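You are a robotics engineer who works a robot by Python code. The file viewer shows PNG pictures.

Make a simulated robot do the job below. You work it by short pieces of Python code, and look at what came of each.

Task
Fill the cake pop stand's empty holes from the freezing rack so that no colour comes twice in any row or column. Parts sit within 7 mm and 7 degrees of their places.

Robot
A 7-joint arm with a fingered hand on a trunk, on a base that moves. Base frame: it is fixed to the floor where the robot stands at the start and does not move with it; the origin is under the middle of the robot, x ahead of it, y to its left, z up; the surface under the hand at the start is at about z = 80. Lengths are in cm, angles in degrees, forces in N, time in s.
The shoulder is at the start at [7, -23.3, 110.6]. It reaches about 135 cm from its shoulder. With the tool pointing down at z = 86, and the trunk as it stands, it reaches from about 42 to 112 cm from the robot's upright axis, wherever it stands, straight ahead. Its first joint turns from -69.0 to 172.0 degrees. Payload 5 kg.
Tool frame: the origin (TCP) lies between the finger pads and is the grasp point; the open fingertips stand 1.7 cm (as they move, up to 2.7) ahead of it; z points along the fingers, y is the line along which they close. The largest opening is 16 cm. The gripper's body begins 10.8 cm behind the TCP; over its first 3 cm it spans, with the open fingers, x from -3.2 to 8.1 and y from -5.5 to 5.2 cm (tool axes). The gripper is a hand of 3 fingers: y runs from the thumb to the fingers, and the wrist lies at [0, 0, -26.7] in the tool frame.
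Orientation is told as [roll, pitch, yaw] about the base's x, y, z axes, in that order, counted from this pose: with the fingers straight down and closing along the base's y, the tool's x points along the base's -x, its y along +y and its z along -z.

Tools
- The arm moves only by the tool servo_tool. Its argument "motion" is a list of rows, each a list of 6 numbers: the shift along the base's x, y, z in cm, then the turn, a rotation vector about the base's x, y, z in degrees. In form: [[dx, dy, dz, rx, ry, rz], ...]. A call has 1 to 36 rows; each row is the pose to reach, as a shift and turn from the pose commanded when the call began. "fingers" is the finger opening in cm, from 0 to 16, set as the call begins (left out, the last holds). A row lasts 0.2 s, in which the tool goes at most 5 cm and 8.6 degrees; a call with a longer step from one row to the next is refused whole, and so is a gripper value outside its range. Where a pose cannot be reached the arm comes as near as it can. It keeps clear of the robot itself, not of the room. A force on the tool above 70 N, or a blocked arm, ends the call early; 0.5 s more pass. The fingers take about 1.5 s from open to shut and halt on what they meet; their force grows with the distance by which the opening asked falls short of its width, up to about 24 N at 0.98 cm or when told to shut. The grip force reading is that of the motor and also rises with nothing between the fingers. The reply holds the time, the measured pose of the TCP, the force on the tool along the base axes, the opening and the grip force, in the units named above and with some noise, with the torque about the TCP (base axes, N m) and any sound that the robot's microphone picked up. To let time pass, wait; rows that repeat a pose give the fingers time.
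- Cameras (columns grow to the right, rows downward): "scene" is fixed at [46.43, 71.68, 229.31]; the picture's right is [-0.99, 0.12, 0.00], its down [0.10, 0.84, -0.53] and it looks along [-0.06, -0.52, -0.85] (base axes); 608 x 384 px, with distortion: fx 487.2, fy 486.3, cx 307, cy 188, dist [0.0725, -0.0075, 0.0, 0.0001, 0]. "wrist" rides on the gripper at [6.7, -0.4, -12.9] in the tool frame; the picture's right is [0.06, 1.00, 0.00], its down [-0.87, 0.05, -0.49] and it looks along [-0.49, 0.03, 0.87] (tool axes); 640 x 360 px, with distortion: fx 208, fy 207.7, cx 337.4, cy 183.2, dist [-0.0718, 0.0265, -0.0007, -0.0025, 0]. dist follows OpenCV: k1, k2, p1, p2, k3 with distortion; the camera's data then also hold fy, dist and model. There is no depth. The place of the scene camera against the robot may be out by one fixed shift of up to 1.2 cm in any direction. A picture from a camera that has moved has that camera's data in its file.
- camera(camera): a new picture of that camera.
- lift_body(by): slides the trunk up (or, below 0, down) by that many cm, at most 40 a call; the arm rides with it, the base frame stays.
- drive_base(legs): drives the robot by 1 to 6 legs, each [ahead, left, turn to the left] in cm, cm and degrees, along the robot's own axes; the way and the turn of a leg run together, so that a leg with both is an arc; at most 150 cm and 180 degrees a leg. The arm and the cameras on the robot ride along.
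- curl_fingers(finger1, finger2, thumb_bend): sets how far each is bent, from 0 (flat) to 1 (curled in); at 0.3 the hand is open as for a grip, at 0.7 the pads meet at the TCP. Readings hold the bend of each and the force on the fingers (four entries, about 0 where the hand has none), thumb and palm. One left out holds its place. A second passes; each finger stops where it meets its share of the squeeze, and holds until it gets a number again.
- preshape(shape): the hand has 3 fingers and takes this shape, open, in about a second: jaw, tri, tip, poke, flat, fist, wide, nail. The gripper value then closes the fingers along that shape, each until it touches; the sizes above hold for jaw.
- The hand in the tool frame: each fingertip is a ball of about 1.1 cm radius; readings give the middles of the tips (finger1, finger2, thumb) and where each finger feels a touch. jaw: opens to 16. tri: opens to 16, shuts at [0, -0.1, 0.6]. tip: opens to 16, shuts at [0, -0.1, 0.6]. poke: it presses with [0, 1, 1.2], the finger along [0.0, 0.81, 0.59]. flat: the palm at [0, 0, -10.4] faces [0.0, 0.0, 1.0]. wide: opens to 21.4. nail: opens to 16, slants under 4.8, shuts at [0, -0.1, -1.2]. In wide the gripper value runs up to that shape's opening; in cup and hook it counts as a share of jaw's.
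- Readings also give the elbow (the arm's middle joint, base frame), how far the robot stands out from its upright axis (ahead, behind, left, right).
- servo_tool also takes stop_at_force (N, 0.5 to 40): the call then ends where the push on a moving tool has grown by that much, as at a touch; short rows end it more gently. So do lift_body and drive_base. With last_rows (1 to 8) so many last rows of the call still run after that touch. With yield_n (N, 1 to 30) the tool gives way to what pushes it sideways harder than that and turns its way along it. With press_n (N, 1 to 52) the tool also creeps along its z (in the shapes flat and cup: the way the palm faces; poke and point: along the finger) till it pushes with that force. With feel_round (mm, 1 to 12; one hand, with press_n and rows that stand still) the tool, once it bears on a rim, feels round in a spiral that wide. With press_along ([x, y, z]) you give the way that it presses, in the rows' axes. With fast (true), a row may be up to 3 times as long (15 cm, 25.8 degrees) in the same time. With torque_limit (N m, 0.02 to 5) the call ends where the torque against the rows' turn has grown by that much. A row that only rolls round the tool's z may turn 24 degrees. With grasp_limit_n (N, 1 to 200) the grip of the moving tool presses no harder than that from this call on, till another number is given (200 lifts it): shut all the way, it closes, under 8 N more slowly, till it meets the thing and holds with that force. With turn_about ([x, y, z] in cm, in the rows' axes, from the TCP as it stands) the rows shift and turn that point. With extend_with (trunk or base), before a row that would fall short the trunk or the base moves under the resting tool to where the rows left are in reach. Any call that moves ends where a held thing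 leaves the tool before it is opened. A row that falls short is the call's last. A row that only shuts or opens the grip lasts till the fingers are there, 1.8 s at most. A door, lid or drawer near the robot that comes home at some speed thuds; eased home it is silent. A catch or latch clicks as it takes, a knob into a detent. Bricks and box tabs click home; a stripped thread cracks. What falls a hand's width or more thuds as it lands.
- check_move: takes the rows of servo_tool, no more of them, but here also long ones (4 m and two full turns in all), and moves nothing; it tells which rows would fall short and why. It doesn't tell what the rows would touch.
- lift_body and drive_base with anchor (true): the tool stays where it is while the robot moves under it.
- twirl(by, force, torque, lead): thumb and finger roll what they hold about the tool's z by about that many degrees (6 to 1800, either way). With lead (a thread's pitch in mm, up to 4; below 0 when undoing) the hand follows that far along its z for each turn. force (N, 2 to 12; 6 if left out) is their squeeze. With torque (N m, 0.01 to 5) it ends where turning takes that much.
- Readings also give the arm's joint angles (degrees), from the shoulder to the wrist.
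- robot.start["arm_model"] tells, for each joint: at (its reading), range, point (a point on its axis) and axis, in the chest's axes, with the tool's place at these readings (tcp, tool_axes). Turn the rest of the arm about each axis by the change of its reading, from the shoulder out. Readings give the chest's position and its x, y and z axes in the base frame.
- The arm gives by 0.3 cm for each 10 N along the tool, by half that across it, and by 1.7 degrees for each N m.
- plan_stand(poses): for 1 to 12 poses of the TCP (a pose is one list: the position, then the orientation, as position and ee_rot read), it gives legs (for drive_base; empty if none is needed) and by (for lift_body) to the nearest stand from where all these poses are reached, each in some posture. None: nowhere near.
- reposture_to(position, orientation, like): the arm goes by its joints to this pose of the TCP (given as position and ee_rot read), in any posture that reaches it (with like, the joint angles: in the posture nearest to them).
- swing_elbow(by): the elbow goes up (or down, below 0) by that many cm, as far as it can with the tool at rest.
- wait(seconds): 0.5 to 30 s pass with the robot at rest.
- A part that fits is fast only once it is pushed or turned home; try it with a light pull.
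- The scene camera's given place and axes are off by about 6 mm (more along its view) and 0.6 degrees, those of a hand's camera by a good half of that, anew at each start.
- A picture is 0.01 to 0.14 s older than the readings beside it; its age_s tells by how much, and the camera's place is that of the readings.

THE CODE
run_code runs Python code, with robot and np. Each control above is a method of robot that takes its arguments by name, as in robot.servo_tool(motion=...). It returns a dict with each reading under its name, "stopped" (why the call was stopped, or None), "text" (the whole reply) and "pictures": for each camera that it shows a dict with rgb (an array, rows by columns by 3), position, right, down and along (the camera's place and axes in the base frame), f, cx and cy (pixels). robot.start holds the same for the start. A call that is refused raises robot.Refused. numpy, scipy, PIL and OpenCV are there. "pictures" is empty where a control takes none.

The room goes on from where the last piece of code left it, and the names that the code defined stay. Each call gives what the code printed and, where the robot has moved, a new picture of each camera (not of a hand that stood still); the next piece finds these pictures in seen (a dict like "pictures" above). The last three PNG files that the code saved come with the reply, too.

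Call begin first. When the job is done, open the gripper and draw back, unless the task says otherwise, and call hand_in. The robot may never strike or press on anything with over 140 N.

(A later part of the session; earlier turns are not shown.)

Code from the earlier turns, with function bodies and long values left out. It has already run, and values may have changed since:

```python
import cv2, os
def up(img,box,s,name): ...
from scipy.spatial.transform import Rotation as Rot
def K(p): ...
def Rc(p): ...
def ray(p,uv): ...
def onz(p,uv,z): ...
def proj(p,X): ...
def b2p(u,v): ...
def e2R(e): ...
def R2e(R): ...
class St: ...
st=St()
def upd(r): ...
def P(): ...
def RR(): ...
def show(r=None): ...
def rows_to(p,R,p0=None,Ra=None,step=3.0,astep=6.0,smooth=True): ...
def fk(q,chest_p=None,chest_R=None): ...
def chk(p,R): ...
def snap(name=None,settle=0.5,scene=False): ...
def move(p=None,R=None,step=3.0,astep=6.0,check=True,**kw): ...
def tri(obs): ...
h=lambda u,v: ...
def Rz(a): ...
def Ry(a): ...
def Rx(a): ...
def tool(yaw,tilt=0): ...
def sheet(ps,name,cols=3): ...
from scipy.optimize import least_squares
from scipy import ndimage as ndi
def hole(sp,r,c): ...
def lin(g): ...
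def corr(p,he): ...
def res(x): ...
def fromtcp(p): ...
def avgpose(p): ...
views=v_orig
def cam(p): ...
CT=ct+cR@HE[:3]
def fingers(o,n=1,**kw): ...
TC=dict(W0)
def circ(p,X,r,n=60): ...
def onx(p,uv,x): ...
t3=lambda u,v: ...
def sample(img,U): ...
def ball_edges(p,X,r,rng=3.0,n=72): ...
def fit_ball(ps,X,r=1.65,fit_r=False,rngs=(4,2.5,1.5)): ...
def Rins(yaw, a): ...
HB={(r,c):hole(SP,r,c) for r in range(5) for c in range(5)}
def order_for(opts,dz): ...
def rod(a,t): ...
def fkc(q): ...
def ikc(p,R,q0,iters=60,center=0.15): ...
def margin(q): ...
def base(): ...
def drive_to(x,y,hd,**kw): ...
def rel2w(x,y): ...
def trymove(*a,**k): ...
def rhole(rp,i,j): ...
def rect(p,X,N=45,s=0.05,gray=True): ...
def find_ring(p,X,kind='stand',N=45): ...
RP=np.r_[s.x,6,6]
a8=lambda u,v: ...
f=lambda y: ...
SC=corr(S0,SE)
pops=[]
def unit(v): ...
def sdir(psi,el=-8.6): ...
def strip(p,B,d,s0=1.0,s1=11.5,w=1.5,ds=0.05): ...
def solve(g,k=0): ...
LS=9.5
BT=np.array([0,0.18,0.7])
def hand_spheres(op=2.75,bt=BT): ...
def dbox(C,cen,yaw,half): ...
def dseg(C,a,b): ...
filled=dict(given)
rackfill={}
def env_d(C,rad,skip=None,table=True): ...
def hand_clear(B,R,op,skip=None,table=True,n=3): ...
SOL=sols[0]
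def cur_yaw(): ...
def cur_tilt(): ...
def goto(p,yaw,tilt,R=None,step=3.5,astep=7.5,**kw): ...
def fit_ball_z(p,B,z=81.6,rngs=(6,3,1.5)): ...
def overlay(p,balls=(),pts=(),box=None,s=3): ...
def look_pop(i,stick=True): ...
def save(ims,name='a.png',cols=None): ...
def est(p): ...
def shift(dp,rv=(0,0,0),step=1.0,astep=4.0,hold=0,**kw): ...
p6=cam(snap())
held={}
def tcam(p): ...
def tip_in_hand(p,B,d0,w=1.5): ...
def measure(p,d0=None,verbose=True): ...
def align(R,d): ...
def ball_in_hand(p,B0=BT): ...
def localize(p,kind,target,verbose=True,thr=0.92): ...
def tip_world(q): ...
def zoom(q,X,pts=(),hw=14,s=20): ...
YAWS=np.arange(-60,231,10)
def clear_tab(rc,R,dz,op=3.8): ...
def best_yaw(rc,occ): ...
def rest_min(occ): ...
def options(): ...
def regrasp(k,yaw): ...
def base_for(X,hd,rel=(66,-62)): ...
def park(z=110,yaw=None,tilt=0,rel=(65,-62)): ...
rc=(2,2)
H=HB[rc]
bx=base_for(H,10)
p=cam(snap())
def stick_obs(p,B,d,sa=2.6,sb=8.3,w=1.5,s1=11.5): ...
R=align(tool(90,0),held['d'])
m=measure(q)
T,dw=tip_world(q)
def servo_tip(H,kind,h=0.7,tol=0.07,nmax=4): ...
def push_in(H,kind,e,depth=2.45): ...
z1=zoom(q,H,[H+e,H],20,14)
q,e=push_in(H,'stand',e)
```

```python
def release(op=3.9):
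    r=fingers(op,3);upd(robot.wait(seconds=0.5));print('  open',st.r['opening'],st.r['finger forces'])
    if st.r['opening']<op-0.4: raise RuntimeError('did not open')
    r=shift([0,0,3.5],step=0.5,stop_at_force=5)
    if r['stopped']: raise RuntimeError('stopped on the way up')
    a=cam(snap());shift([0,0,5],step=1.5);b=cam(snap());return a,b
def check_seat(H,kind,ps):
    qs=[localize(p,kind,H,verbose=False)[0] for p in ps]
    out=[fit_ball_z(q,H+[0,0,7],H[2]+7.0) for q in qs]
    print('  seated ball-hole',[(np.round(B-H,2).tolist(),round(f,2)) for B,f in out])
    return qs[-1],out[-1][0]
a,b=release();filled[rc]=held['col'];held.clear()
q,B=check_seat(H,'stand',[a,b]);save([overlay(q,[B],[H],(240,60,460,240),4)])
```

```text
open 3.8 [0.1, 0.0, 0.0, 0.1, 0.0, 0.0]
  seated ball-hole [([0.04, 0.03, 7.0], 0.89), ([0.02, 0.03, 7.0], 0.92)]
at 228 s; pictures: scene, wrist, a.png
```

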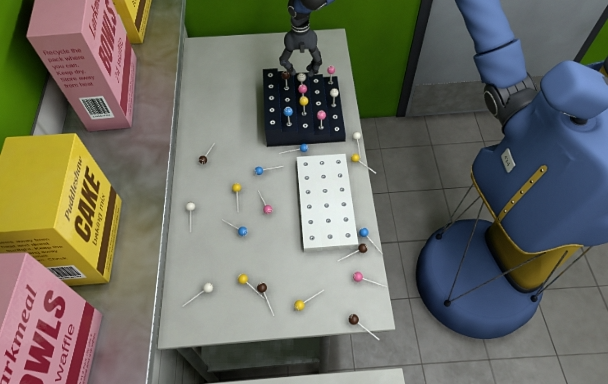

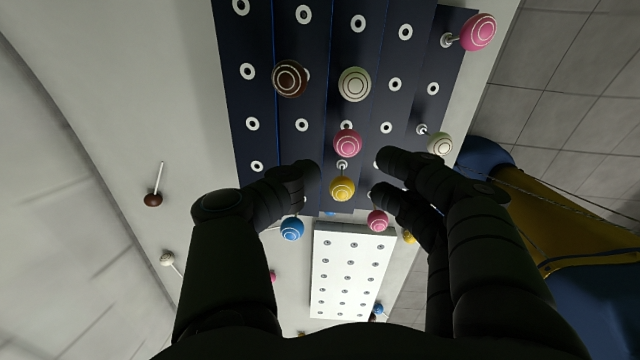

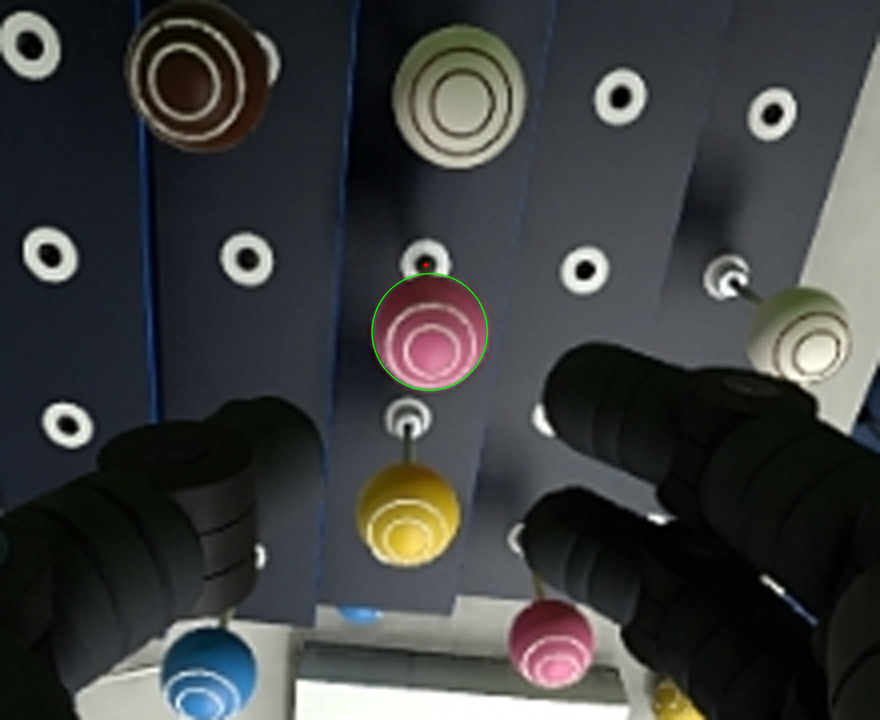

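```python
def shelf_d(C):
    d1=dbox(C,np.array([77,0,170.]),-2.6,np.array([12.5,52,24.]))      # board and boxes, x>64.5 at y=0, z>146
    d2=np.minimum(dbox(C,np.array([77,-36.3,143.]),-2.6,np.array([11,2.5,6.])),dbox(C,np.array([81,44,143.]),-2.6,np.array([11,3.5,6.])))
    wall=(np.array([86.5,0])-C[:,:2])@Rz(-2.6)[:2,0]
    side=C[:,1]+106
    return np.min([d1,d2,wall,side],0)
def arm_spheres(pts):
    S=[]
    for a,b,r0,r1 in[(pts[1],pts[3],7.5,7),(pts[3],pts[4],7,5.8),(pts[4],pts[5],5.8,4.5)]:
        for t in np.linspace(0,1,12): S.append(np.r_[a*(1-t)+b*t,r0*(1-t)+r1*t])
    return np.array(S)
def tool_spheres(p,R,op=None,with_pop=True):
    S=hand_spheres(st.r['opening'] if op is None else op,np.zeros(3))
    if held and with_pop:
        S=np.vstack([S,np.r_[held['B'],1.6]]+[np.r_[held['B']+held['d']*s,0.2] for s in np.linspace(1.6,LS,14)])
    return S[:,:3]@R.T+p,S[:,3]
def pose_clear(p,R,pts=None,skip=None):
    C,rad=tool_spheres(p,R);D=env_d(C,rad,skip);D['shelf']=float((shelf_d(C)-rad).min())
    if pts is not None:
        A=arm_spheres(pts);D['arm-shelf']=float((shelf_d(A[:,:3])-A[:,3]).min())-3;D['arm-table']=min(env_d(A[12:,:3],A[12:,3]).values())-3
    k=min(D,key=D.get);return D[k],k
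def path_ok(p,R,margin_=0.8,skip=None,p0=None,Ra=None):
    p0=P() if p0 is None else p0;Ra=RR() if Ra is None else Ra
    rv=Rot.from_matrix(R@Ra.T).as_rotvec();n=int(max(2,np.linalg.norm(p-p0)/1.5,np.degrees(np.linalg.norm(rv))/6))
    cp=np.array(st.r['chest position']);cr=np.array(st.r['chest axes']).T;q=np.array(st.r['joint angles']);worst=(99,None)
    for k in range(1,n+1):
        pk=p0+(p-p0)*k/n;Rk=Rot.from_rotvec(rv*k/n).as_matrix()@Ra
        q,e,pts=ikc(cr.T@(pk-cp),cr.T@Rk,q,iters=6,center=0)
        c=pose_clear(pk,Rk,pts@cr.T+cp,skip)
        if c[0]<worst[0]: worst=c
    if worst[0]<margin_: raise RuntimeError(f'path too close: {worst}')
    return worst
def smove(p,R=None,margin_=0.8,skip=None,**kw):
    p=np.array(p,float);R=RR() if R is None else R;path_ok(p,R,margin_,skip);r=move(p,R,**kw)
    if r['stopped']: raise RuntimeError('stopped')
    return r
def goto(p,yaw,tilt,R=None,step=3.5,astep=7.5,**kw):
    p=np.array(p,float);y0,t0,p0=cur_yaw(),cur_tilt(),P()
    n=max(1,int(np.ceil(np.hypot(yaw-y0,tilt-t0)/75)))
    for k in range(1,n+1):
        f=k/n;Rk=tool(y0+(yaw-y0)*f,t0+(tilt-t0)*f) if (k<n or R is None) else R
        r=smove(p0+(p-p0)*f,Rk,step=step,astep=astep,**kw)
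    return r
def drive(x,y,hd,turn_first=False):
    b=base();tgt=np.array([x,y,hd]);mid=np.r_[b[:2],hd] if turn_first else np.r_[x,y,b[2]]
    assert x<-14 and y>-50 and y<75 and x>-100
    pts=fk(st.r['joint angles'])[2];worst=(99,None)
    for A_,B_ in[(b,mid),(mid,tgt)]:
        for f in np.linspace(0,1,25):
            c=A_*(1-f)+B_*f;Rr=Rz(c[2]-b[2]);tr=lambda X:(X-np.r_[b[:2],0])@Rr.T+np.r_[c[:2],0]
            w=pose_clear(tr(P()),Rr@RR(),tr(pts))
            if w[0]<worst[0]: worst=w
    if worst[0]<2.0: raise RuntimeError(f'drive too close: {worst}')
    d=Rz(-(hd if turn_first else b[2]))[:2,:2]@(tgt[:2]-b[:2]);legs=[]
    if np.linalg.norm(d)>1.5: legs.append([float(d[0]),float(d[1]),0])
    if abs(hd-b[2])>2: legs.insert(0 if turn_first else len(legs),[0,0,float(hd-b[2])])
    if legs:
        r=upd(robot.drive_base(legs=legs))
        if r['stopped']: raise RuntimeError('drive stopped')
    upd(robot.wait(seconds=0.5))
HUB=(-55,-3,40)
def to_hub():
    fingers(4.6,1)
    smove(np.r_[P()[:2],max(P()[2],107)]);park(107);drive(*HUB)
def hover(i,yaw=None,tilt=12,R=None,rel=(68,-60),hd=40,z=92,h=7):
    o=pops[i];yaw=o['psi'] if yaw is None else yaw
    park(z,yaw,0,rel=(65,-60))
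    bx=base_for(o['B'],hd,rel);bx[0]=min(bx[0],-17);drive(bx[0],bx[1],hd)
    R=tool(yaw,tilt) if R is None else R
    goto(o['B']-R@BT+[0,0,h],yaw,tilt,R,skip=i);return look_pop(i)
def grab(i,R=None,op=4.6,minclear=0.15,bt=None):
    o=pops[i];R=tool(o['psi'],12) if R is None else R;bt=BT if bt is None else bt
    if abs(st.r['opening']-op)>0.25: fingers(op,3)
    S=hand_spheres(op,bt);D=env_d(S[:,:3]@R.T+o['B'],S[:,3],i);k=min(D,key=D.get);print('  clearance',k,round(D[k],2))
    if D[k]<minclear: raise RuntimeError('no room')
    smove(o['B']-R@bt+[0,0,3.2],R,skip=i,margin_=minclear,step=2)
    for dz in(1.0,0):
        p=look_pop(i,False);t,Re=est(p);d=o['B']-Re@bt+[0,0,dz]-t
        if np.linalg.norm(d[:2])>0.7: raise RuntimeError('offset')
        r=shift(d,step=0.6 if dz else 0.3,stop_at_force=4)
        if r['stopped']: raise RuntimeError('touch on the way down')
    p=look_pop(i,False);t,Re=est(p);b=Re.T@(o['B']-t);print('  ball in tool',b)
    if abs(b[0]-bt[0])>0.2 or abs(b[1]-bt[1])>0.3:
        d=o['B']-Re@bt-t;d[2]=0;shift(d,step=0.3);p=look_pop(i,False);t,Re=est(p);print('  ball in tool',Re.T@(o['B']-t))
    fingers(0,3,grasp_limit_n=8);upd(robot.wait(seconds=0.8));print('  grip',st.r['opening'],st.r['finger forces'],st.r['mean force'])
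    if not 2.0<st.r['opening']<2.9: raise RuntimeError('bad grip')
    r=shift([0,0,3],step=0.6);p=cam(snap())
    held.clear();held.update(B=BT.copy(),d=Re.T@sdir(o['psi']),col=o['col']);o['gone']=True
    m=measure(p);held.update(m)
    if not 2.0<st.r['opening']<2.9: raise RuntimeError('lost')
    return p
def vis_held(p,m=None):
    m=m or held;return [overlay(tcam(p),[m['B']],[m['T']],(270,110,430,270),3),zoom(tcam(p),m['T'],[m['T']],12,20)]
to_hub();p1=hover(10);show()
save([overlay(p1,[pops[10]['B']],[pops[10]['B']+LS*sdir(pops[10]['psi'])],(220,60,480,280))])
```

```text
pop 10 B [56.78 15.4  81.6 ] d [-0.06 -0.17  0.  ] q 0.88 psi 108.3 (-0.0) sc 20.2 w0 -0.00 se 9.84
t 239.8 pos [57.08, 15.34, 89.12] rot [0.1, -12.1, 108.3] F [-0.3, 0.0, -0.7] open 4.48 ff 0.1 q [-23.0, 123.9, 8.0, 101.6, -54.2, 33.6, -35.7] elbow [28.28, -20.68, 138.48] base [-34.0, 17.76, 40.3]
at 240 s; pictures: scene, wrist, a.png
```

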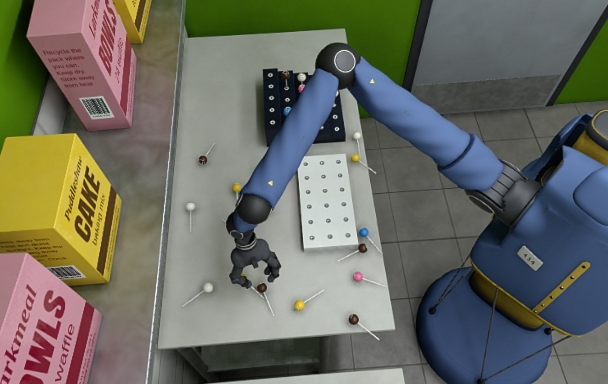

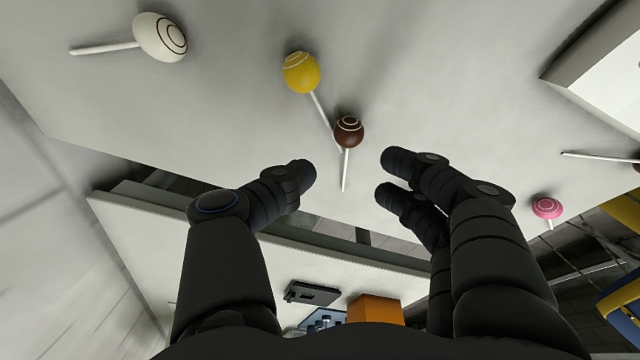

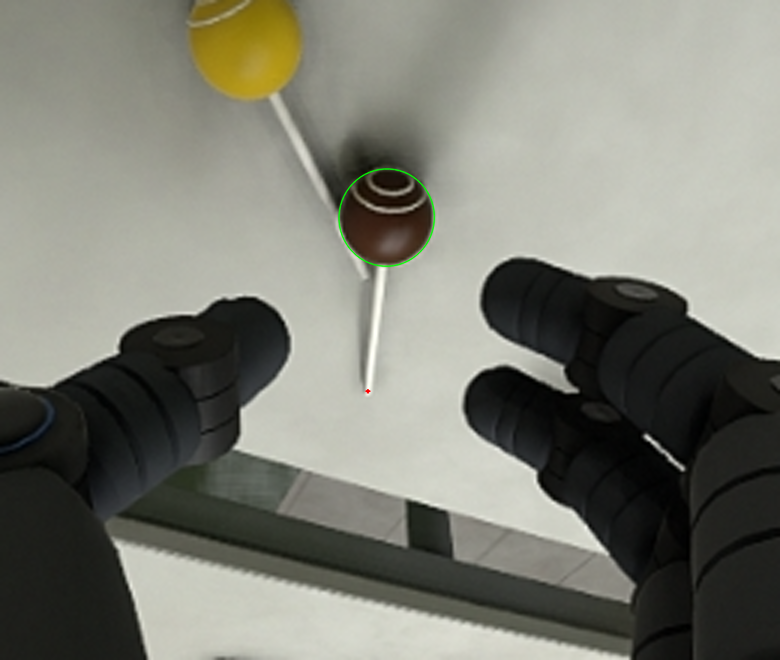

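```python
look_pop(9)
for i in(10,9):
  for dy in(0,-15,15,-30):
    print(i,dy,[hand_clear(pops[i]['B'],tool(pops[i]['psi']+dy,t),op,i,False,1) for t in(12,0) for op in(4.6,2.4)])
a,b=pops[9],pops[10]
print(dseg(b['B'][None,:]*[1,1,0],a['B']*[1,1,0],(a['B']+LS*sdir(a['psi']))*[1,1,0]),dseg(((a['B']+LS*sdir(a['psi']))*[1,1,0])[None,:],b['B']*[1,1,0],(b['B']+LS*sdir(b['psi']))*[1,1,0]))
```

```text
pop 9 B [62.65 11.68 81.6 ] d [-0.11 -0.2   0.  ] q 0.89 psi 132.8 (-0.0) sc 12.4 w0 -0.00 se 10.65
10 0 [[(9, 0.49)], [(9, -0.15)], [(9, 0.51)], [(9, -0.13)]]
10 -15 [[(9, 0.0)], [(9, -0.34)], [(9, 0.03)], [(9, -0.32)]]
10 15 [[(9, 0.8)], [(9, 0.03)], [(9, 0.81)], [(9, 0.04)]]
10 -30 [[(9, -0.49)], [(9, -0.35)], [(9, -0.47)], [(9, -0.35)]]
9 0 [[(10, 2.76)], [(10, 2.59)], [(10, 2.69)], [(10, 2.52)]]
9 -15 [[(10, 1.9)], [(10, 2.1)], [(10, 1.82)], [(10, 1.91)]]
9 15 [[(10, 3.66)], [(10, 3.19)], [(10, 3.61)], [(10, 3.13)]]
9 -30 [[(10, 1.18)], [(10, 1.61)], [(10, 0.95)], [(10, 1.26)]]
[1.79] [0.52]
at 240 s; pictures: scene, wrist
```

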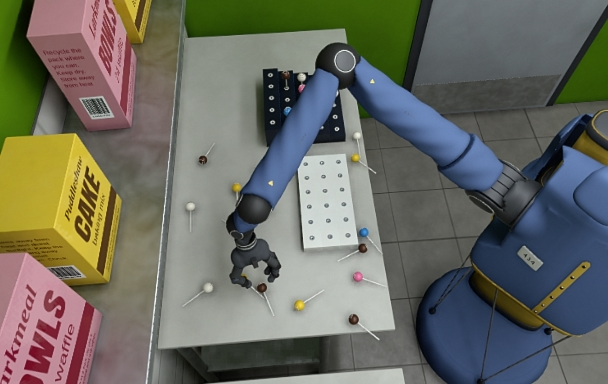

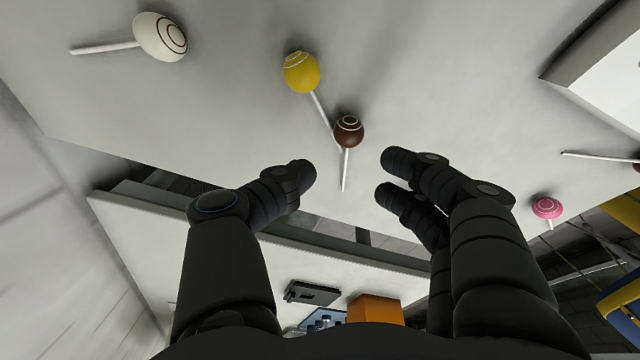

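```python
def grab(i,R=None,op=4.6,minclear=0.15,bt=None,lift=(0,0,3)):
    o=pops[i];R=tool(o['psi'],12) if R is None else R;bt=BT if bt is None else bt
    if abs(st.r['opening']-op)>0.25: fingers(op,3)
    for op_ in(op,2.4):
        S=hand_spheres(op_,bt);D=env_d(S[:,:3]@R.T+o['B'],S[:,3],i);k=min(D,key=D.get);print('  clearance',k,round(D[k],2))
        if D[k]<minclear: raise RuntimeError('no room')
    smove(o['B']-R@bt+[0,0,3.2],R,skip=i,margin_=minclear,step=2)
    for dz in(1.0,0):
        p=look_pop(i,False);t,Re=est(p);d=o['B']-Re@bt+[0,0,dz]-t
        if np.linalg.norm(d[:2])>0.7: raise RuntimeError('offset')
        r=shift(d,step=0.6 if dz else 0.3,stop_at_force=4)
        if r['stopped']: raise RuntimeError('touch on the way down')
    p=look_pop(i,False);t,Re=est(p);b=Re.T@(o['B']-t);print('  ball in tool',b)
    if abs(b[0]-bt[0])>0.2 or abs(b[1]-bt[1])>0.3 or b[2]-bt[2]>0.22:
        d=o['B']-Re@bt-t;d[2]=max(d[2],-0.15);shift(d,step=0.3);p=look_pop(i,False);t,Re=est(p);print('  ball in tool',Re.T@(o['B']-t))
    fingers(0,3,grasp_limit_n=8);upd(robot.wait(seconds=0.8));print('  grip',st.r['opening'],st.r['finger forces'],st.r['mean force'])
    if not 2.0<st.r['opening']<2.9: raise RuntimeError('bad grip')
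    r=shift(lift,step=0.6);p=cam(snap())
    held.clear();held.update(B=BT.copy(),d=Re.T@sdir(o['psi']),col=o['col']);o['gone']=True
    m=measure(p);held.update(m)
    if not 2.0<st.r['opening']<2.9: raise RuntimeError('lost')
    return p
o=pops[9];R=tool(o['psi'],12);goto(o['B']-R@BT+[0,0,7],o['psi'],12);look_pop(9)
p=grab(9,lift=[0.9,0.85,3.5]);save(vis_held(p));show()
for o_ in options(): print(o_)
```

```text
pop 9 B [62.76 11.72 81.6 ] d [0.11 0.03 0.  ] q 0.86 psi 133.9 (1.2) sc 16.2 w0 -0.05 se 8.75
  clearance table 0.29
  clearance table 0.29
pop 9 B [62.7 11.8 81.6] d [-0.05  0.08  0.  ] q 0.89
pop 9 B [62.76 11.74 81.6 ] d [ 0.06 -0.05  0.  ] q 0.88
pop 9 B [62.65 11.76 81.6 ] d [-0.11  0.02  0.  ] q 0.92
  ball in tool [-0.12  0.2   0.95]
pop 9 B [62.72 11.82 81.6 ] d [0.07 0.05 0.  ] q 0.90
  ball in tool [-0.01  0.09  0.83]
  grip 2.17 [2.6, 3.5, 0.0, 0.0, 6.7, 0.1] [0.12, -0.07, 0.09]
in hand B [-0.    0.18  0.79] q 0.65 T [-8.83 -0.17  4.27] d [-0.929, -0.037, 0.367] moved 2.3 deg  sc 19.6 step 75 w0 0.04 se 9.92
t 254.1 pos [63.77, 12.71, 85.64] rot [0.1, -12.0, 133.9] F [-0.4, -0.1, -0.5] open 2.18 ff 5.0 q [-33.3, 130.6, 3.3, 88.9, -47.2, 44.4, -65.8] elbow [31.46, -12.95, 139.3] base [-34.0, 17.76, 40.3]
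(0.97, (4, 4), 'white', 3.52, 190)
(0.97, (4, 3), 'blue', 5.7, -60)
(0.97, (4, 2), 'brown', 5.7, 30)
(0.97, (4, 1), 'pink', 3.52, 190)
(0.97, (4, 0), 'yellow', 5.7, -60)
(0.97, (3, 3), 'pink', 1.7, 230)
(0.97, (3, 2), 'yellow', 1.81, -50)
(0.97, (3, 0), 'white', 3.26, 100)
(0.97, (2, 4), 'brown', 0.97, 40)
(0.97, (2, 0), 'blue', 2.72, 90)
(0.97, (1, 3), 'white', 1.3, 130)
(0.97, (0, 4), 'yellow', 3.42, 10)
(0.97, (0, 3), 'brown', 3.2, 70)
(0.97, (0, 1), 'blue', 2.46, 90)
(0.63, (1, 2), 'blue', 2.49, 170)
(0.63, (1, 1), 'yellow', 2.8, 170)
(0.63, (1, 0), 'brown', 3.52, 190)
at 254 s; pictures: scene, wrist, a.png
```

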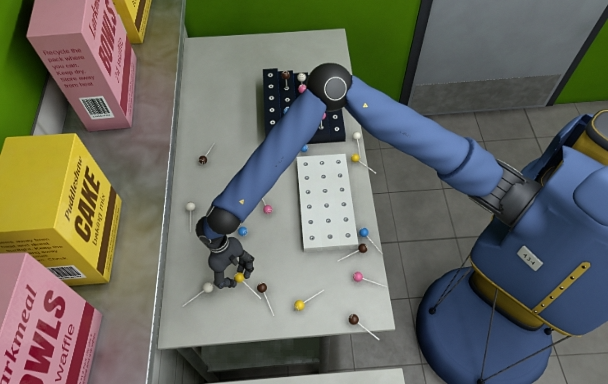

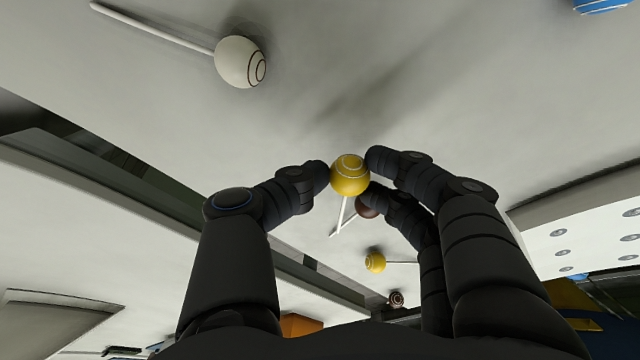

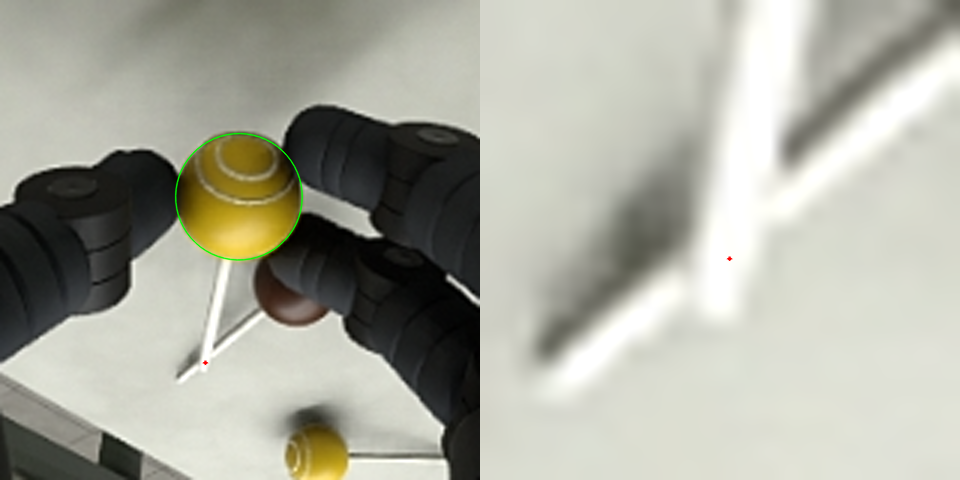

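```python
def remeasure(p):
    m=measure(p,verbose=False);L=held.setdefault('ms',[]);L.append(m);held['frames']=held.get('frames',[])+[p]
    good=[x for x in L if abs(x['s']['w0'])<0.15 and x['s']['score']>2] or L
    Bs=np.array([x['B'] for x in L if x['q']>0.45] or [x['B'] for x in L]);B=np.median(Bs,0)
    rs=np.median([unit(x['T']-CT) for x in good],0);r_=unit(rs);oc=CT-B;b=oc@r_;T=CT+r_*(-b+np.sqrt(max(b*b-(oc@oc-LS*LS),0)))
    held.update(B=B,T=T,d=unit(T-B))
    print(f"  frame B {m['B']} q {m['q']:.2f} T {m['T']} sc {m['s']['score']:.0f} st {m['s']['step']:.0f} w0 {m['s']['w0']:.2f} -> T {T}")
    return m
def to_rack(k=(2,4),phi=15):
    H=rhole(RP,*k)
    smove(np.r_[P()[:2],90],step=2,margin_=0.5);remeasure(cam(snap()))
    if P()[0]<55: smove(np.r_[P()[:2],93])
    park(max(P()[2],90),rel=(66,-60)) if False else None
    b=base_for(H+[5,0,0],40,(74,-62));drive(b[0],b[1],40);remeasure(cam(snap(settle=0)))
    aa=np.degrees(np.arctan2(-held['d'][0],held['d'][2]))
    smove(H+[4,0,16]);remeasure(cam(snap()))
    R=align(tool(phi+180,-aa),held['d'])
    goto(H+[4,0,16],phi+180,-aa,R);remeasure(cam(snap()))
    R=align(R,held['d']);smove(H+[0,0,3.5]-R@held['T'],R,step=2)
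    q,n=localize(cam(snap()),'rack',H,verbose=False);remeasure(q);T,dw=tip_world(q);shift(H+[0,0,0.8]-T,step=0.7)
    q,e=servo_tip(H,'rack');return q,e
q,e=to_rack();show();H=rhole(RP,2,4)
save([zoom(tcam(f),held['T'],[held['T']],12,12) for f in held['frames']]+[zoom(q,H+e,[H+e,H],12,12)])
```

```text
frame B [-0.    0.18  0.8 ] q 0.58 T [-8.89 -0.15  4.13] sc 9 st 32 w0 -0.17 -> T [-8.89 -0.15  4.13]
  frame B [-0.    0.18  0.8 ] q 0.72 T [-8.69 -0.26  4.62] sc 7 st 14 w0 0.05 -> T [-8.69 -0.26  4.62]
  frame B [-0.    0.18  0.8 ] q 0.64 T [-9.02 -0.26  3.76] sc 8 st 48 w0 -0.11 -> T [-8.86 -0.26  4.19]
  frame B [-0.    0.2   0.83] q 0.54 T [-8.95 -0.25  3.99] sc 5 st 20 w0 0.03 -> T [-8.94 -0.26  3.99]
  frame B [-0.    0.21  0.83] q 0.61 T [-7.83  0.32  6.2 ] sc 8 st 9 w0 -0.12 -> T [-8.82 -0.25  4.31]
  tip-hole [-0.04  0.05  0.69] rings 2 tilt 2.0
t 269.4 pos [37.58, -5.15, 93.78] rot [9.0, 70.1, -156.6] F [0.3, -0.2, -1.1] open 2.19 ff 5.7 q [-6.6, 110.0, -9.1, 138.0, -30.5, -64.0, -129.9] elbow [6.86, -54.46, 129.15] base [-52.46, -4.98, 40.7]
at 269 s; pictures: scene, wrist, a.png
```

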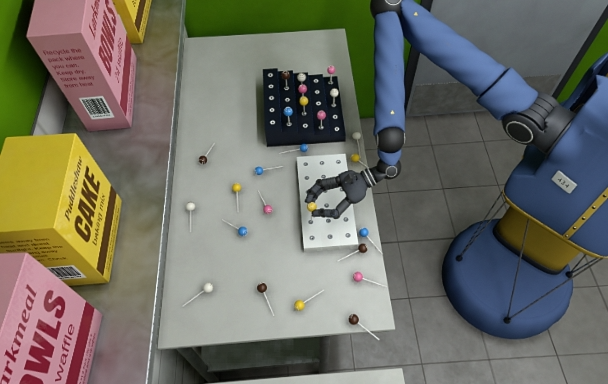

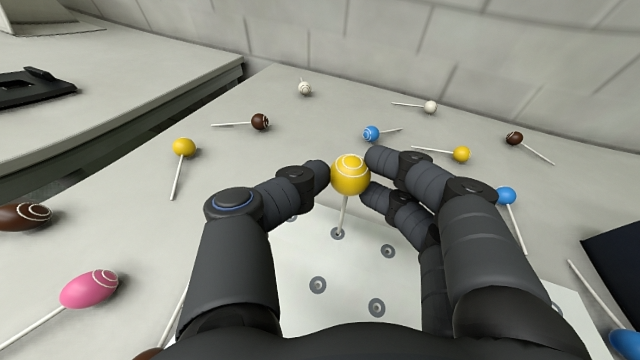

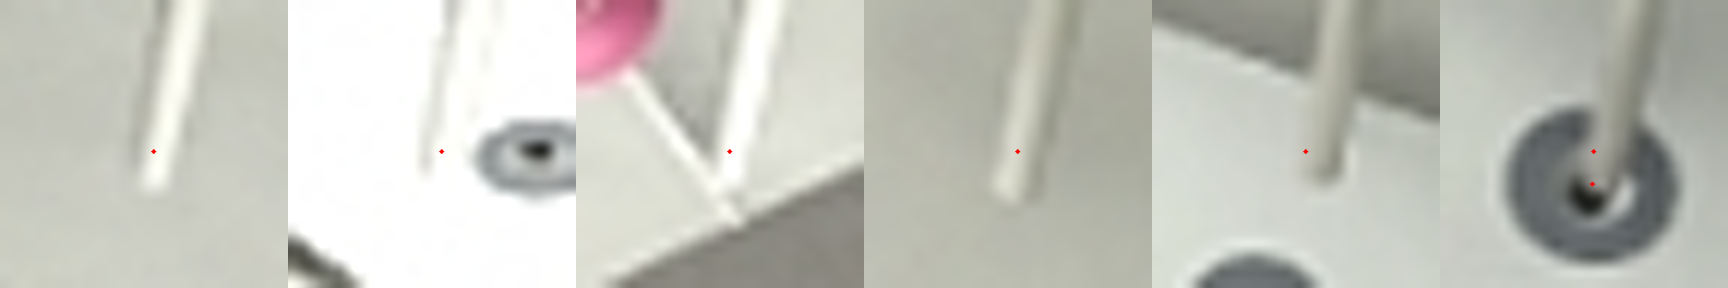

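```python
from scipy.special import erf
def tip_fit(p,B,T0,rng=6.0):
    q=tcam(p);uv0=proj(q,T0);d=unit(T0-B);e=unit(uv0-proj(q,T0-d));nn=np.array([-e[1],e[0]])
    D=np.linalg.norm(T0-CT);r_=unit(T0-CT);cs=abs(d@r_)
    lat=unit(np.cross(d,r_));rw=np.linalg.norm(proj(q,T0+0.195*lat)-uv0)
    img=p['rgb'].astype(float)
    def cost(uv,c0):
        u0,v0=np.round(c0).astype(int);xs,ys=np.meshgrid(np.arange(u0-12,u0+13),np.arange(v0-12,v0+13))
        ok=(xs>=0)&(xs<640)&(ys>=0)&(ys<360);a0=(xs-c0[0])*e[0]+(ys-c0[1])*e[1];b0=(xs-c0[0])*nn[0]+(ys-c0[1])*nn[1]
        ok&=(a0>-7)&(a0<5.5)&(abs(b0)<5.5);xs,ys=xs[ok],ys[ok];Y=img[ys,xs]
        a=(xs-uv[0])*e[0]+(ys-uv[1])*e[1];b=(xs-uv[0])*nn[0]+(ys-uv[1])*nn[1]
        sd=np.hypot(np.maximum(a,0)/max(cs,0.3),b)-rw
        M=0.5*(1-erf(sd/0.75));Hh=np.exp(-((sd-1.0)/0.8)**2);t=(b/rw).clip(-1,1)
        bg=np.c_[np.ones_like(a),a0[ok],b0[ok]]
        A=np.c_[bg,M,M*t,M*t*t,M*a.clip(-8,0),Hh,Hh*np.sign(b)]
        lam=np.diag([0,0,0,0.05,0.3,0.8,2,3,3.]);co=np.linalg.solve(A.T@A+lam,A.T@Y);r1=((A@co-Y)**2).sum()+(np.diag(lam)[:,None]*co**2).sum()
        r0=((bg@np.linalg.lstsq(bg,Y,rcond=None)[0]-Y)**2).sum()
        return (r1+len(a)*6)/(r0+len(a)*6)
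    g=[(cost(uv0+i*e+j*nn,uv0+i*e+j*nn),i,j) for i in np.arange(-rng,rng+.1,1.0) for j in np.arange(-rng,rng+.1,1.0)]
    c,i,j=min(g);c0=uv0+i*e+j*nn
    from scipy.optimize import minimize
    for it in range(2):
        s=minimize(lambda v:cost(v,c0),c0,method='Nelder-Mead',options=dict(initial_simplex=[c0,c0+[.5,0],c0+[0,.5]],xatol=0.02,fatol=1e-4));c0=s.x
    r_=ray(q,s.x)[0];oc=CT-B;b=oc@r_;T=CT+r_*(-b+np.sqrt(max(b*b-(oc@oc-LS*LS),0)))
    return T,float(s.fun)
ims=[]
for f in held['frames']:
    T,c=tip_fit(f,held['B'],held['T']);print(T,round(c,2));ims.append(zoom(tcam(f),T,[T],12,12))
for f,B,T0 in[(p6,[0,.22,.6],[-8.9,.2,3.9])]+[(v,[0,.24,.56],[0,0.2,10.05]) for v in views if abs(v['tcp'][0]-35.8)<0.5 and abs(v['tcp'][1]+56)<0.6 and v['tcp'][2]>100 and abs(v['tips'][0,1]-2.15)<0.3]:
    T,c=tip_fit(f,np.array(B),np.array(T0));print(T,round(c,2));ims.append(zoom(tcam(f),T,[T],12,12))
save(ims,cols=5)
```

```text
[-8.89 -0.31  4.13] 0.09
[-8.83 -0.56  4.22] 0.45
[-8.96 -0.05  3.96] 0.61
[-8.94 -0.23  3.99] 0.07
[-8.88 -0.13  4.16] 0.34
[-8.89  0.12  3.94] 0.17
[ 0.09  0.35 10.06] 0.11
[ 0.08  0.34 10.06] 0.19
at 269 s; pictures: a.png
```

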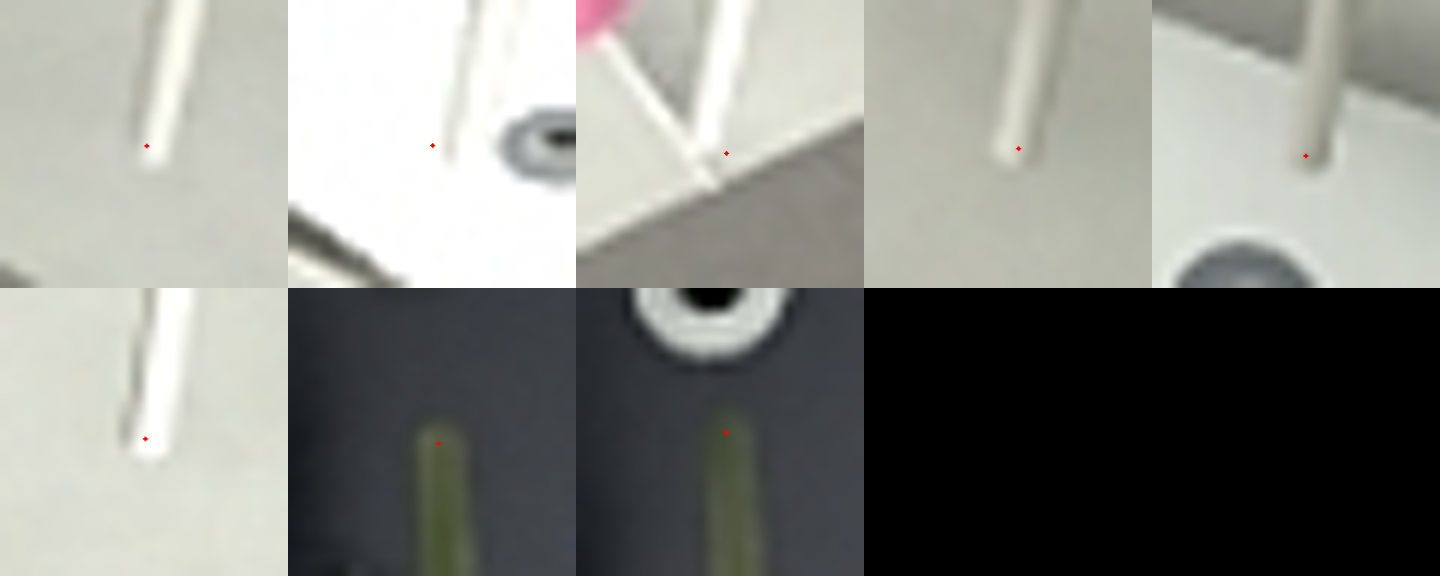

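```python
def refit(p,thr=0.3,rng=6.0):
    B,qf=ball_in_hand(p,held['B'])
    if qf<0.45 or np.linalg.norm(B-held['B'])>0.5: B=held['B']
    T0=held.get('T',B+LS*held['d']);T,c=tip_fit(p,B,T0,rng)
    print(f"  refit B {B} q {qf:.2f} T {T} moved {T-T0} cost {c:.2f}")
    if c<thr: held.update(B=B,T=T,d=unit(T-B));return True
    return False
def over_patch(G,R,h):
    # tip h above the surface, seen against the point G
    v=R@unit(held['T']-CT);return G-v*(h/-v[2])-R@held['T']
def approach(H,kind,R,h=0.7):
    for it in range(2):
        q,n=localize(cam(snap(settle=0.5)),kind,H,verbose=False);T,dw=tip_world(q)
        rv=np.degrees(np.cross(dw,[0,0,-1.]));t,Re=est(q)
        if np.linalg.norm(rv)<0.7: rv=rv*0
        Rn=Rot.from_rotvec(rv,degrees=True).as_matrix()@Re
        hh=max(h+1.0,T[2]-H[2]-1.0) if it==0 else h
        shift(H+[0,0,hh]-Rn@held['T']-t,rv,step=1.0)
    return servo_tip(H,kind,h)
shift([0,0,2]);R=RR()
G=H+Rz(RP[3])@[-3,-3,0]
smove(over_patch(G,R,3.0),R,step=1.5);p=cam(snap());ok=refit(p);z0=zoom(tcam(p),held['T'],[held['T']],12,20)
assert ok
q,e=approach(H,'rack',R);z1=zoom(q,H,[H+e,H],12,20)
save([z0,z1])
```

```text
refit B [-0.    0.21  0.81] q 0.54 T [-8.91 -0.14  4.09] moved [-0.09  0.11 -0.22] cost 0.08
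  tip-hole [-0.03  0.06  0.79] rings 3 tilt 0.2
  tip-hole [-0.06 -0.03  0.61] rings 3 tilt 0.2
at 278 s; pictures: scene, wrist, a.png
```

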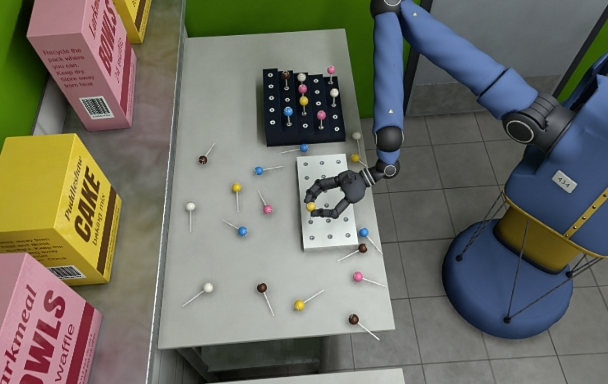

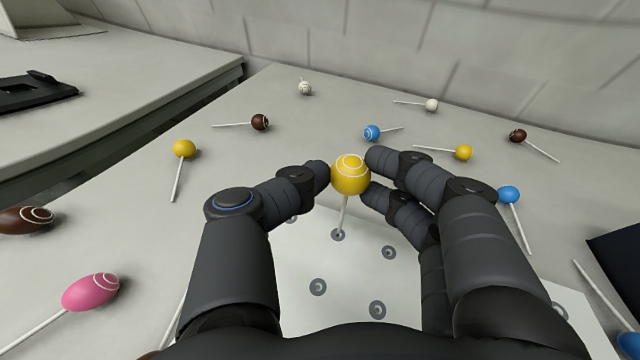

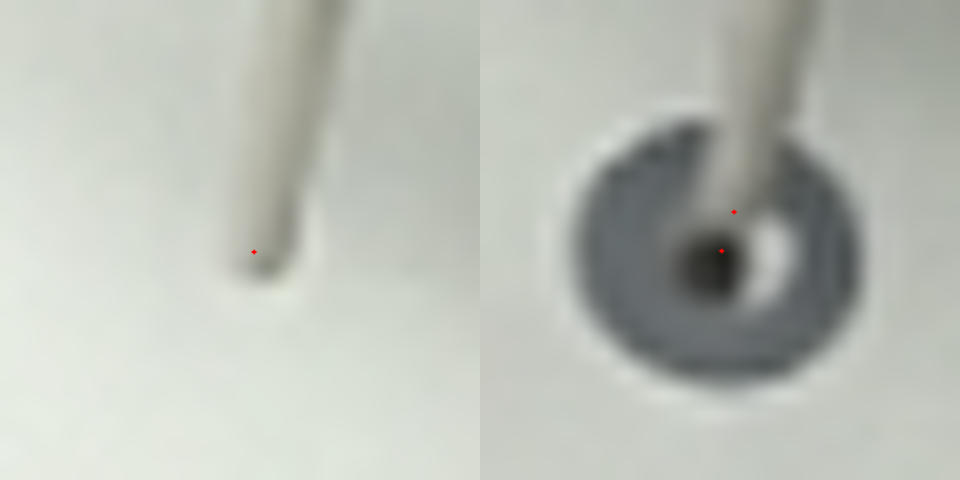

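```python
def ball_same(p,q):
    c=proj(TC,held['B']);ys,xs=np.mgrid[:360,:640];m=np.hypot(xs-c[0],ys-c[1])<18
    def hp(x):
        g=cv2.cvtColor(x['rgb'],cv2.COLOR_RGB2GRAY).astype(np.float32);return cv2.GaussianBlur(g,(0,0),0.8)-cv2.GaussianBlur(g,(0,0),3)
    a,b=hp(p),hp(q);best=0
    for dy in(-2,-1,0,1,2):
        for dx in(-2,-1,0,1,2):
            best=max(best,np.corrcoef(a[m],np.roll(b,(dy,dx),(0,1))[m])[0,1])
    return best
def insert(H,kind,q0,e,depth=2.35):
    q,e2=push_in(H,kind,e,depth)
    for tries in range(2):
        if e2[2]>-2.1 and e2[2]<-0.3 and abs(st.r['mean force'][2])<1.5:
            shift([0,0,-(depth+e2[2])],step=0.1,stop_at_force=4);q,n=localize(cam(snap()),kind,H,verbose=False);e2=tip_world(q)[0]-H;print('  again',e2,st.r['mean force'])
    s=ball_same(q0,q);print('  ball unchanged',round(s,2))
    if e2[2]>-2.0 or s<0.7: raise RuntimeError('not in')
    return q
def leave_rack(k):
    fingers(4.6,3);upd(robot.wait(seconds=0.5))
    if st.r['opening']<4.2: raise RuntimeError('did not open')
    rackfill[k]=held['col'];held.clear()
    r=shift([0,0,4.5],step=0.8,stop_at_force=5)
    if r['stopped']: raise RuntimeError('stopped on the way up')
    move(P()+[3,1,4.5])
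def regrasp(k,yaw):
    H=rhole(RP,*k);B=H+[0,0,7.05];R=tool(yaw,0);sk=('r',)+k
    goto(B-R@BT+[0,0,9],yaw,0)
    smove(B-R@BT+[0,0,4],R,step=2,skip=sk)
    for dz in(1.2,0):
        q,n=localize(cam(snap()),'rack',H,verbose=False);Bn,fq=fit_ball_z(q,B,H[2]+7.05);t,Re=est(q);print('  ball-hole',Bn-H,round(fq,2),'in tool',Re.T@(Bn-t))
        if fq<0.4 or np.linalg.norm(Bn-H-[0,0,7])>0.9: raise RuntimeError('ball not seen well')
        B=Bn;r=shift(B-Re@BT+[0,0,dz]-t,step=0.8 if dz else 0.4,**({} if dz else dict(stop_at_force=5)))
    fingers(0,3,grasp_limit_n=8);upd(robot.wait(seconds=0.8));print('  grip',st.r['opening'],st.r['finger forces'],st.r['mean force'])
    if not 2.0<st.r['opening']<2.9: raise RuntimeError('bad grip')
    r=shift([0,0,3.2],step=0.3,stop_at_force=5)
    if r['stopped']: raise RuntimeError('stuck')
    held.clear();held.update(B=BT.copy(),d=Re.T@unit(H-B),col=rackfill.pop(k))
    move(P()+[0,0,3])
def pick_yaw(rc):
    c,y,v=best_yaw(rc,set(filled));ok=(YAWS>=-60)&(YAWS<=170)
    sc=np.minimum(v,2.0)-0.0015*abs(YAWS-70)-10*(~ok);return int(YAWS[sc.argmax()]),float(v[sc.argmax()])
def to_stand(rc,yaw):
    assert held['col']==SOL[rc] and rc not in filled
    H=HB[rc];park(112,yaw);bx=base_for(H,10);drive(bx[0],bx[1],10,turn_first=True)
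    held['T']=held['B']+LS*held['d'];R=align(tool(yaw,0),held['d'])
    smove(np.r_[(H-R@held['T'])[:2],112],R)
    smove(H+[0,0,5.2]-R@held['T'],R,step=1.5,margin_=0.5)
    q,n=localize(cam(snap()),'stand',H,verbose=False);ok=refit(q,0.35)
    z=zoom(tcam(q),held['T'],[held['T']],14,12)
    if not ok:
        shift([0,0,2]);q,n=localize(cam(snap()),'stand',H,verbose=False);ok=refit(q,0.35,8);z=zoom(tcam(q),held['T'],[held['T']],14,12)
    if not ok: save([z]);raise RuntimeError('tip not found')
    q,e=approach(H,'stand',R);return q,e,[z,zoom(q,H,[H+e,H],14,12)]
q=insert(H,'rack',q,e);z=zoom(q,H,[H],14,12);leave_rack((2,4))
rc=(3,2);yaw,cl=pick_yaw(rc);print(yaw,cl)
regrasp((2,4),90)
q,e,zs=to_stand(rc,yaw);show();save([z]+zs)
```

```text
inserted: tip-hole [-0.01  0.02 -2.26] F [-0.07, 0.02, -0.25] rings 1
  ball unchanged 0.99
-50 1.8083764014134927
  ball-hole [0.22 0.2  7.05] 0.92 in tool [-0.42 -0.05  4.62]
  ball-hole [0.23 0.22 7.05] 0.89 in tool [0.15 0.06 2.08]
  grip 2.39 [2.4, 2.0, 0.0, 0.1, 4.3, 0.1] [-0.33, 0.36, 0.21]
  refit B [0.   0.38 0.58] q 0.65 T [ 0.4   0.35 10.07] moved [ 0.11 -0.11 -0.12] cost 0.01
  tip-hole [-0.2   0.13  0.67] rings 6 tilt 0.4
  tip-hole [ 0.1  -0.09  0.72] rings 6 tilt 0.5
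  tip-hole [ 0.05 -0.05  0.61] rings 6 tilt 0.5
  tip-hole [0.1  0.06 0.71] rings 6 tilt 0.4
  tip-hole [-0.02 -0.04  0.58] rings 6 tilt 0.4
t 326.1 pos [41.27, -56.46, 99.18] rot [-0.2, -2.3, -49.8] F [-0.7, -0.1, -0.6] open 2.27 ff 8.2 q [-16.9, 132.1, 7.6, 103.3, -65.8, 32.7, 90.6] elbow [-1.35, -66.13, 146.19] base [-33.8, -6.65, 10.6]
at 326 s; pictures: scene, wrist, a.png
```

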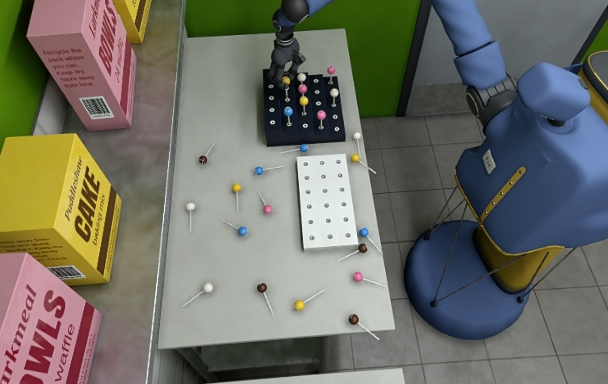

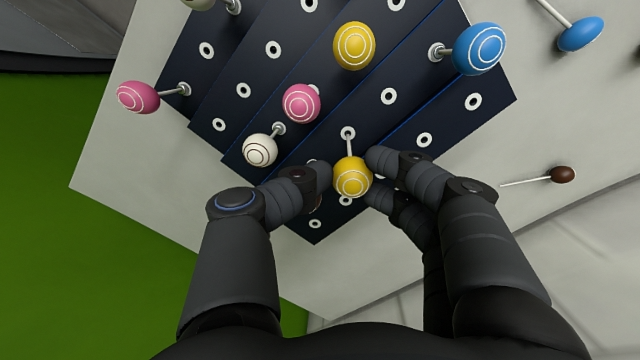

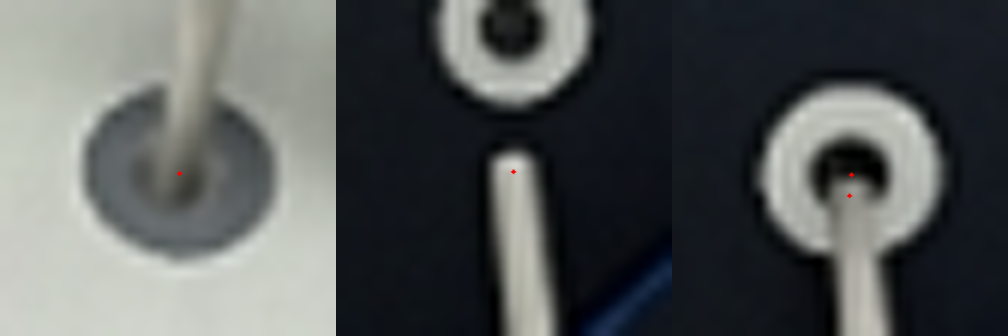

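```python
seat={}
def finish(rc,q,e):
    H=HB[rc];q=insert(H,'stand',q,e,2.35);z=zoom(q,H,[H],14,12)
    col=held['col'];a,b=release();filled[rc]=col;held.clear()
    q,B=check_seat(H,'stand',[a,b]);seat[rc]=B-H
    return [z,overlay(q,[B],[H],(290,90,402,202),3)]
def to_rack(k=(2,4),phi=15):
    H=rhole(RP,*k)
    smove(np.r_[P()[:2],90],step=2,margin_=0.3);held['T']=held['B']+LS*held['d'];refit(cam(snap()),0.2)
    if P()[0]<55: smove(np.r_[P()[:2],93])
    b=base_for(H+[3,0,0],40,(74,-62));drive(b[0],b[1],40)
    aa=np.degrees(np.arctan2(-held['d'][0],held['d'][2]))
    smove(H+[4,0,16])
    R=align(tool(phi+180,-aa),held['d'])
    goto(H+[2,0,16],phi+180,-aa,R)
    return at_rack(k,R)
def at_rack(k,R):
    H=rhole(RP,*k);G=H+Rz(RP[3])@[-3,-3,0]
    smove(over_patch(G,R,3.0),R,step=2);p=cam(snap());ok=refit(p,0.3);z0=zoom(tcam(p),held['T'],[held['T']],14,12)
    if not ok: save([z0]);raise RuntimeError('tip not found')
    q,e=approach(H,'rack',R);z1=zoom(q,H,[H+e,H],14,12)
    q=insert(H,'rack',q,e);z2=zoom(q,H,[H],14,12);leave_rack(k)
    return [z0,z1,z2]
def servo_tip(H,kind,h=0.7,tol=0.085,nmax=5):
    L=[]
    for it in range(nmax+1):
        q,n=localize(cam(snap()),kind,H,verbose=False);T,dw=tip_world(q);e=T-H;L.append(np.round(e,2).tolist())
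        if (np.linalg.norm(e[:2])<tol and abs(e[2]-h)<0.4) or it==nmax: break
        shift((np.array([0,0,h])-e)*(0.8 if np.linalg.norm(e[:2])<0.25 else 1),step=0.7)
    print('  tip-hole',L,'rings',n,'tilt',round(float(np.degrees(np.arccos(-dw[2]))),1))
    if n<1 or np.linalg.norm(e[:2])>0.14: raise RuntimeError('not lined up')
    return q,e
zs=finish(rc,q,e);save(zs,'a.png')
to_hub();hover(10);p=grab(10);v=vis_held(p)
save(to_rack(),'b.png'); show()
```

```text
inserted: tip-hole [-0.1  -0.06 -2.24] F [-0.01, 0.37, -1.1] rings 6
  ball unchanged 0.96
  open 3.78 [0.0, 0.0, 0.0, 0.0, 0.1, 0.0]
  seated ball-hole [([0.02, -0.17, 7.0], 0.96), ([0.01, -0.16, 7.0], 0.95)]
pop 10 B [56.71 15.55 81.6 ] d [-0.08  0.15  0.  ] q 0.90 psi 108.3 (0.0) sc 17.7 w0 -0.00 se 9.86
  clearance table 0.29
  clearance table 0.29
pop 10 B [56.71 15.54 81.6 ] d [ 0.   -0.01  0.  ] q 0.86
pop 10 B [56.77 15.53 81.6 ] d [ 0.06 -0.01  0.  ] q 0.82
pop 10 B [56.93 15.47 81.6 ] d [ 0.15 -0.06  0.  ] q 0.73
  ball in tool [-0.01  0.18  0.7 ]
  grip 2.23 [3.4, 4.0, 0.0, 0.0, 7.9, 0.0] [0.24, 0.36, -0.05]
in hand B [0.   0.4  0.73] q 0.79 T [-8.92  0.18  3.99] d [-0.939, -0.023, 0.343] moved 1.5 deg  sc 11.6 step 41 w0 0.03 se 9.87
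  refit B [0.   0.4  0.73] q 0.83 T [-8.92  0.11  3.97] moved [-0.   -0.07 -0.01] cost 0.18
  refit B [0.   0.37 0.73] q 0.62 T [-8.94  0.17  3.93] moved [-0.02  0.06 -0.04] cost 0.09
  tip-hole [[-0.07, 0.12, 0.72], [0.04, 0.0, 0.62]] rings 3 tilt 0.4
  inserted: tip-hole [-0.07  0.   -2.26] F [0.38, 0.14, -0.13] rings 1
  ball unchanged 1.0
t 393.8 pos [41.43, -3.88, 99.9] rot [4.5, 69.9, -160.4] F [0.6, -0.4, 0.1] open 4.46 ff 0.1 q [-10.6, 111.3, 3.7, 131.2, -37.9, -53.9, -126.0] elbow [4.76, -54.27, 130.33] base [-54.46, -5.25, 39.3]
at 394 s; pictures: scene, wrist, a.png, b.png
```

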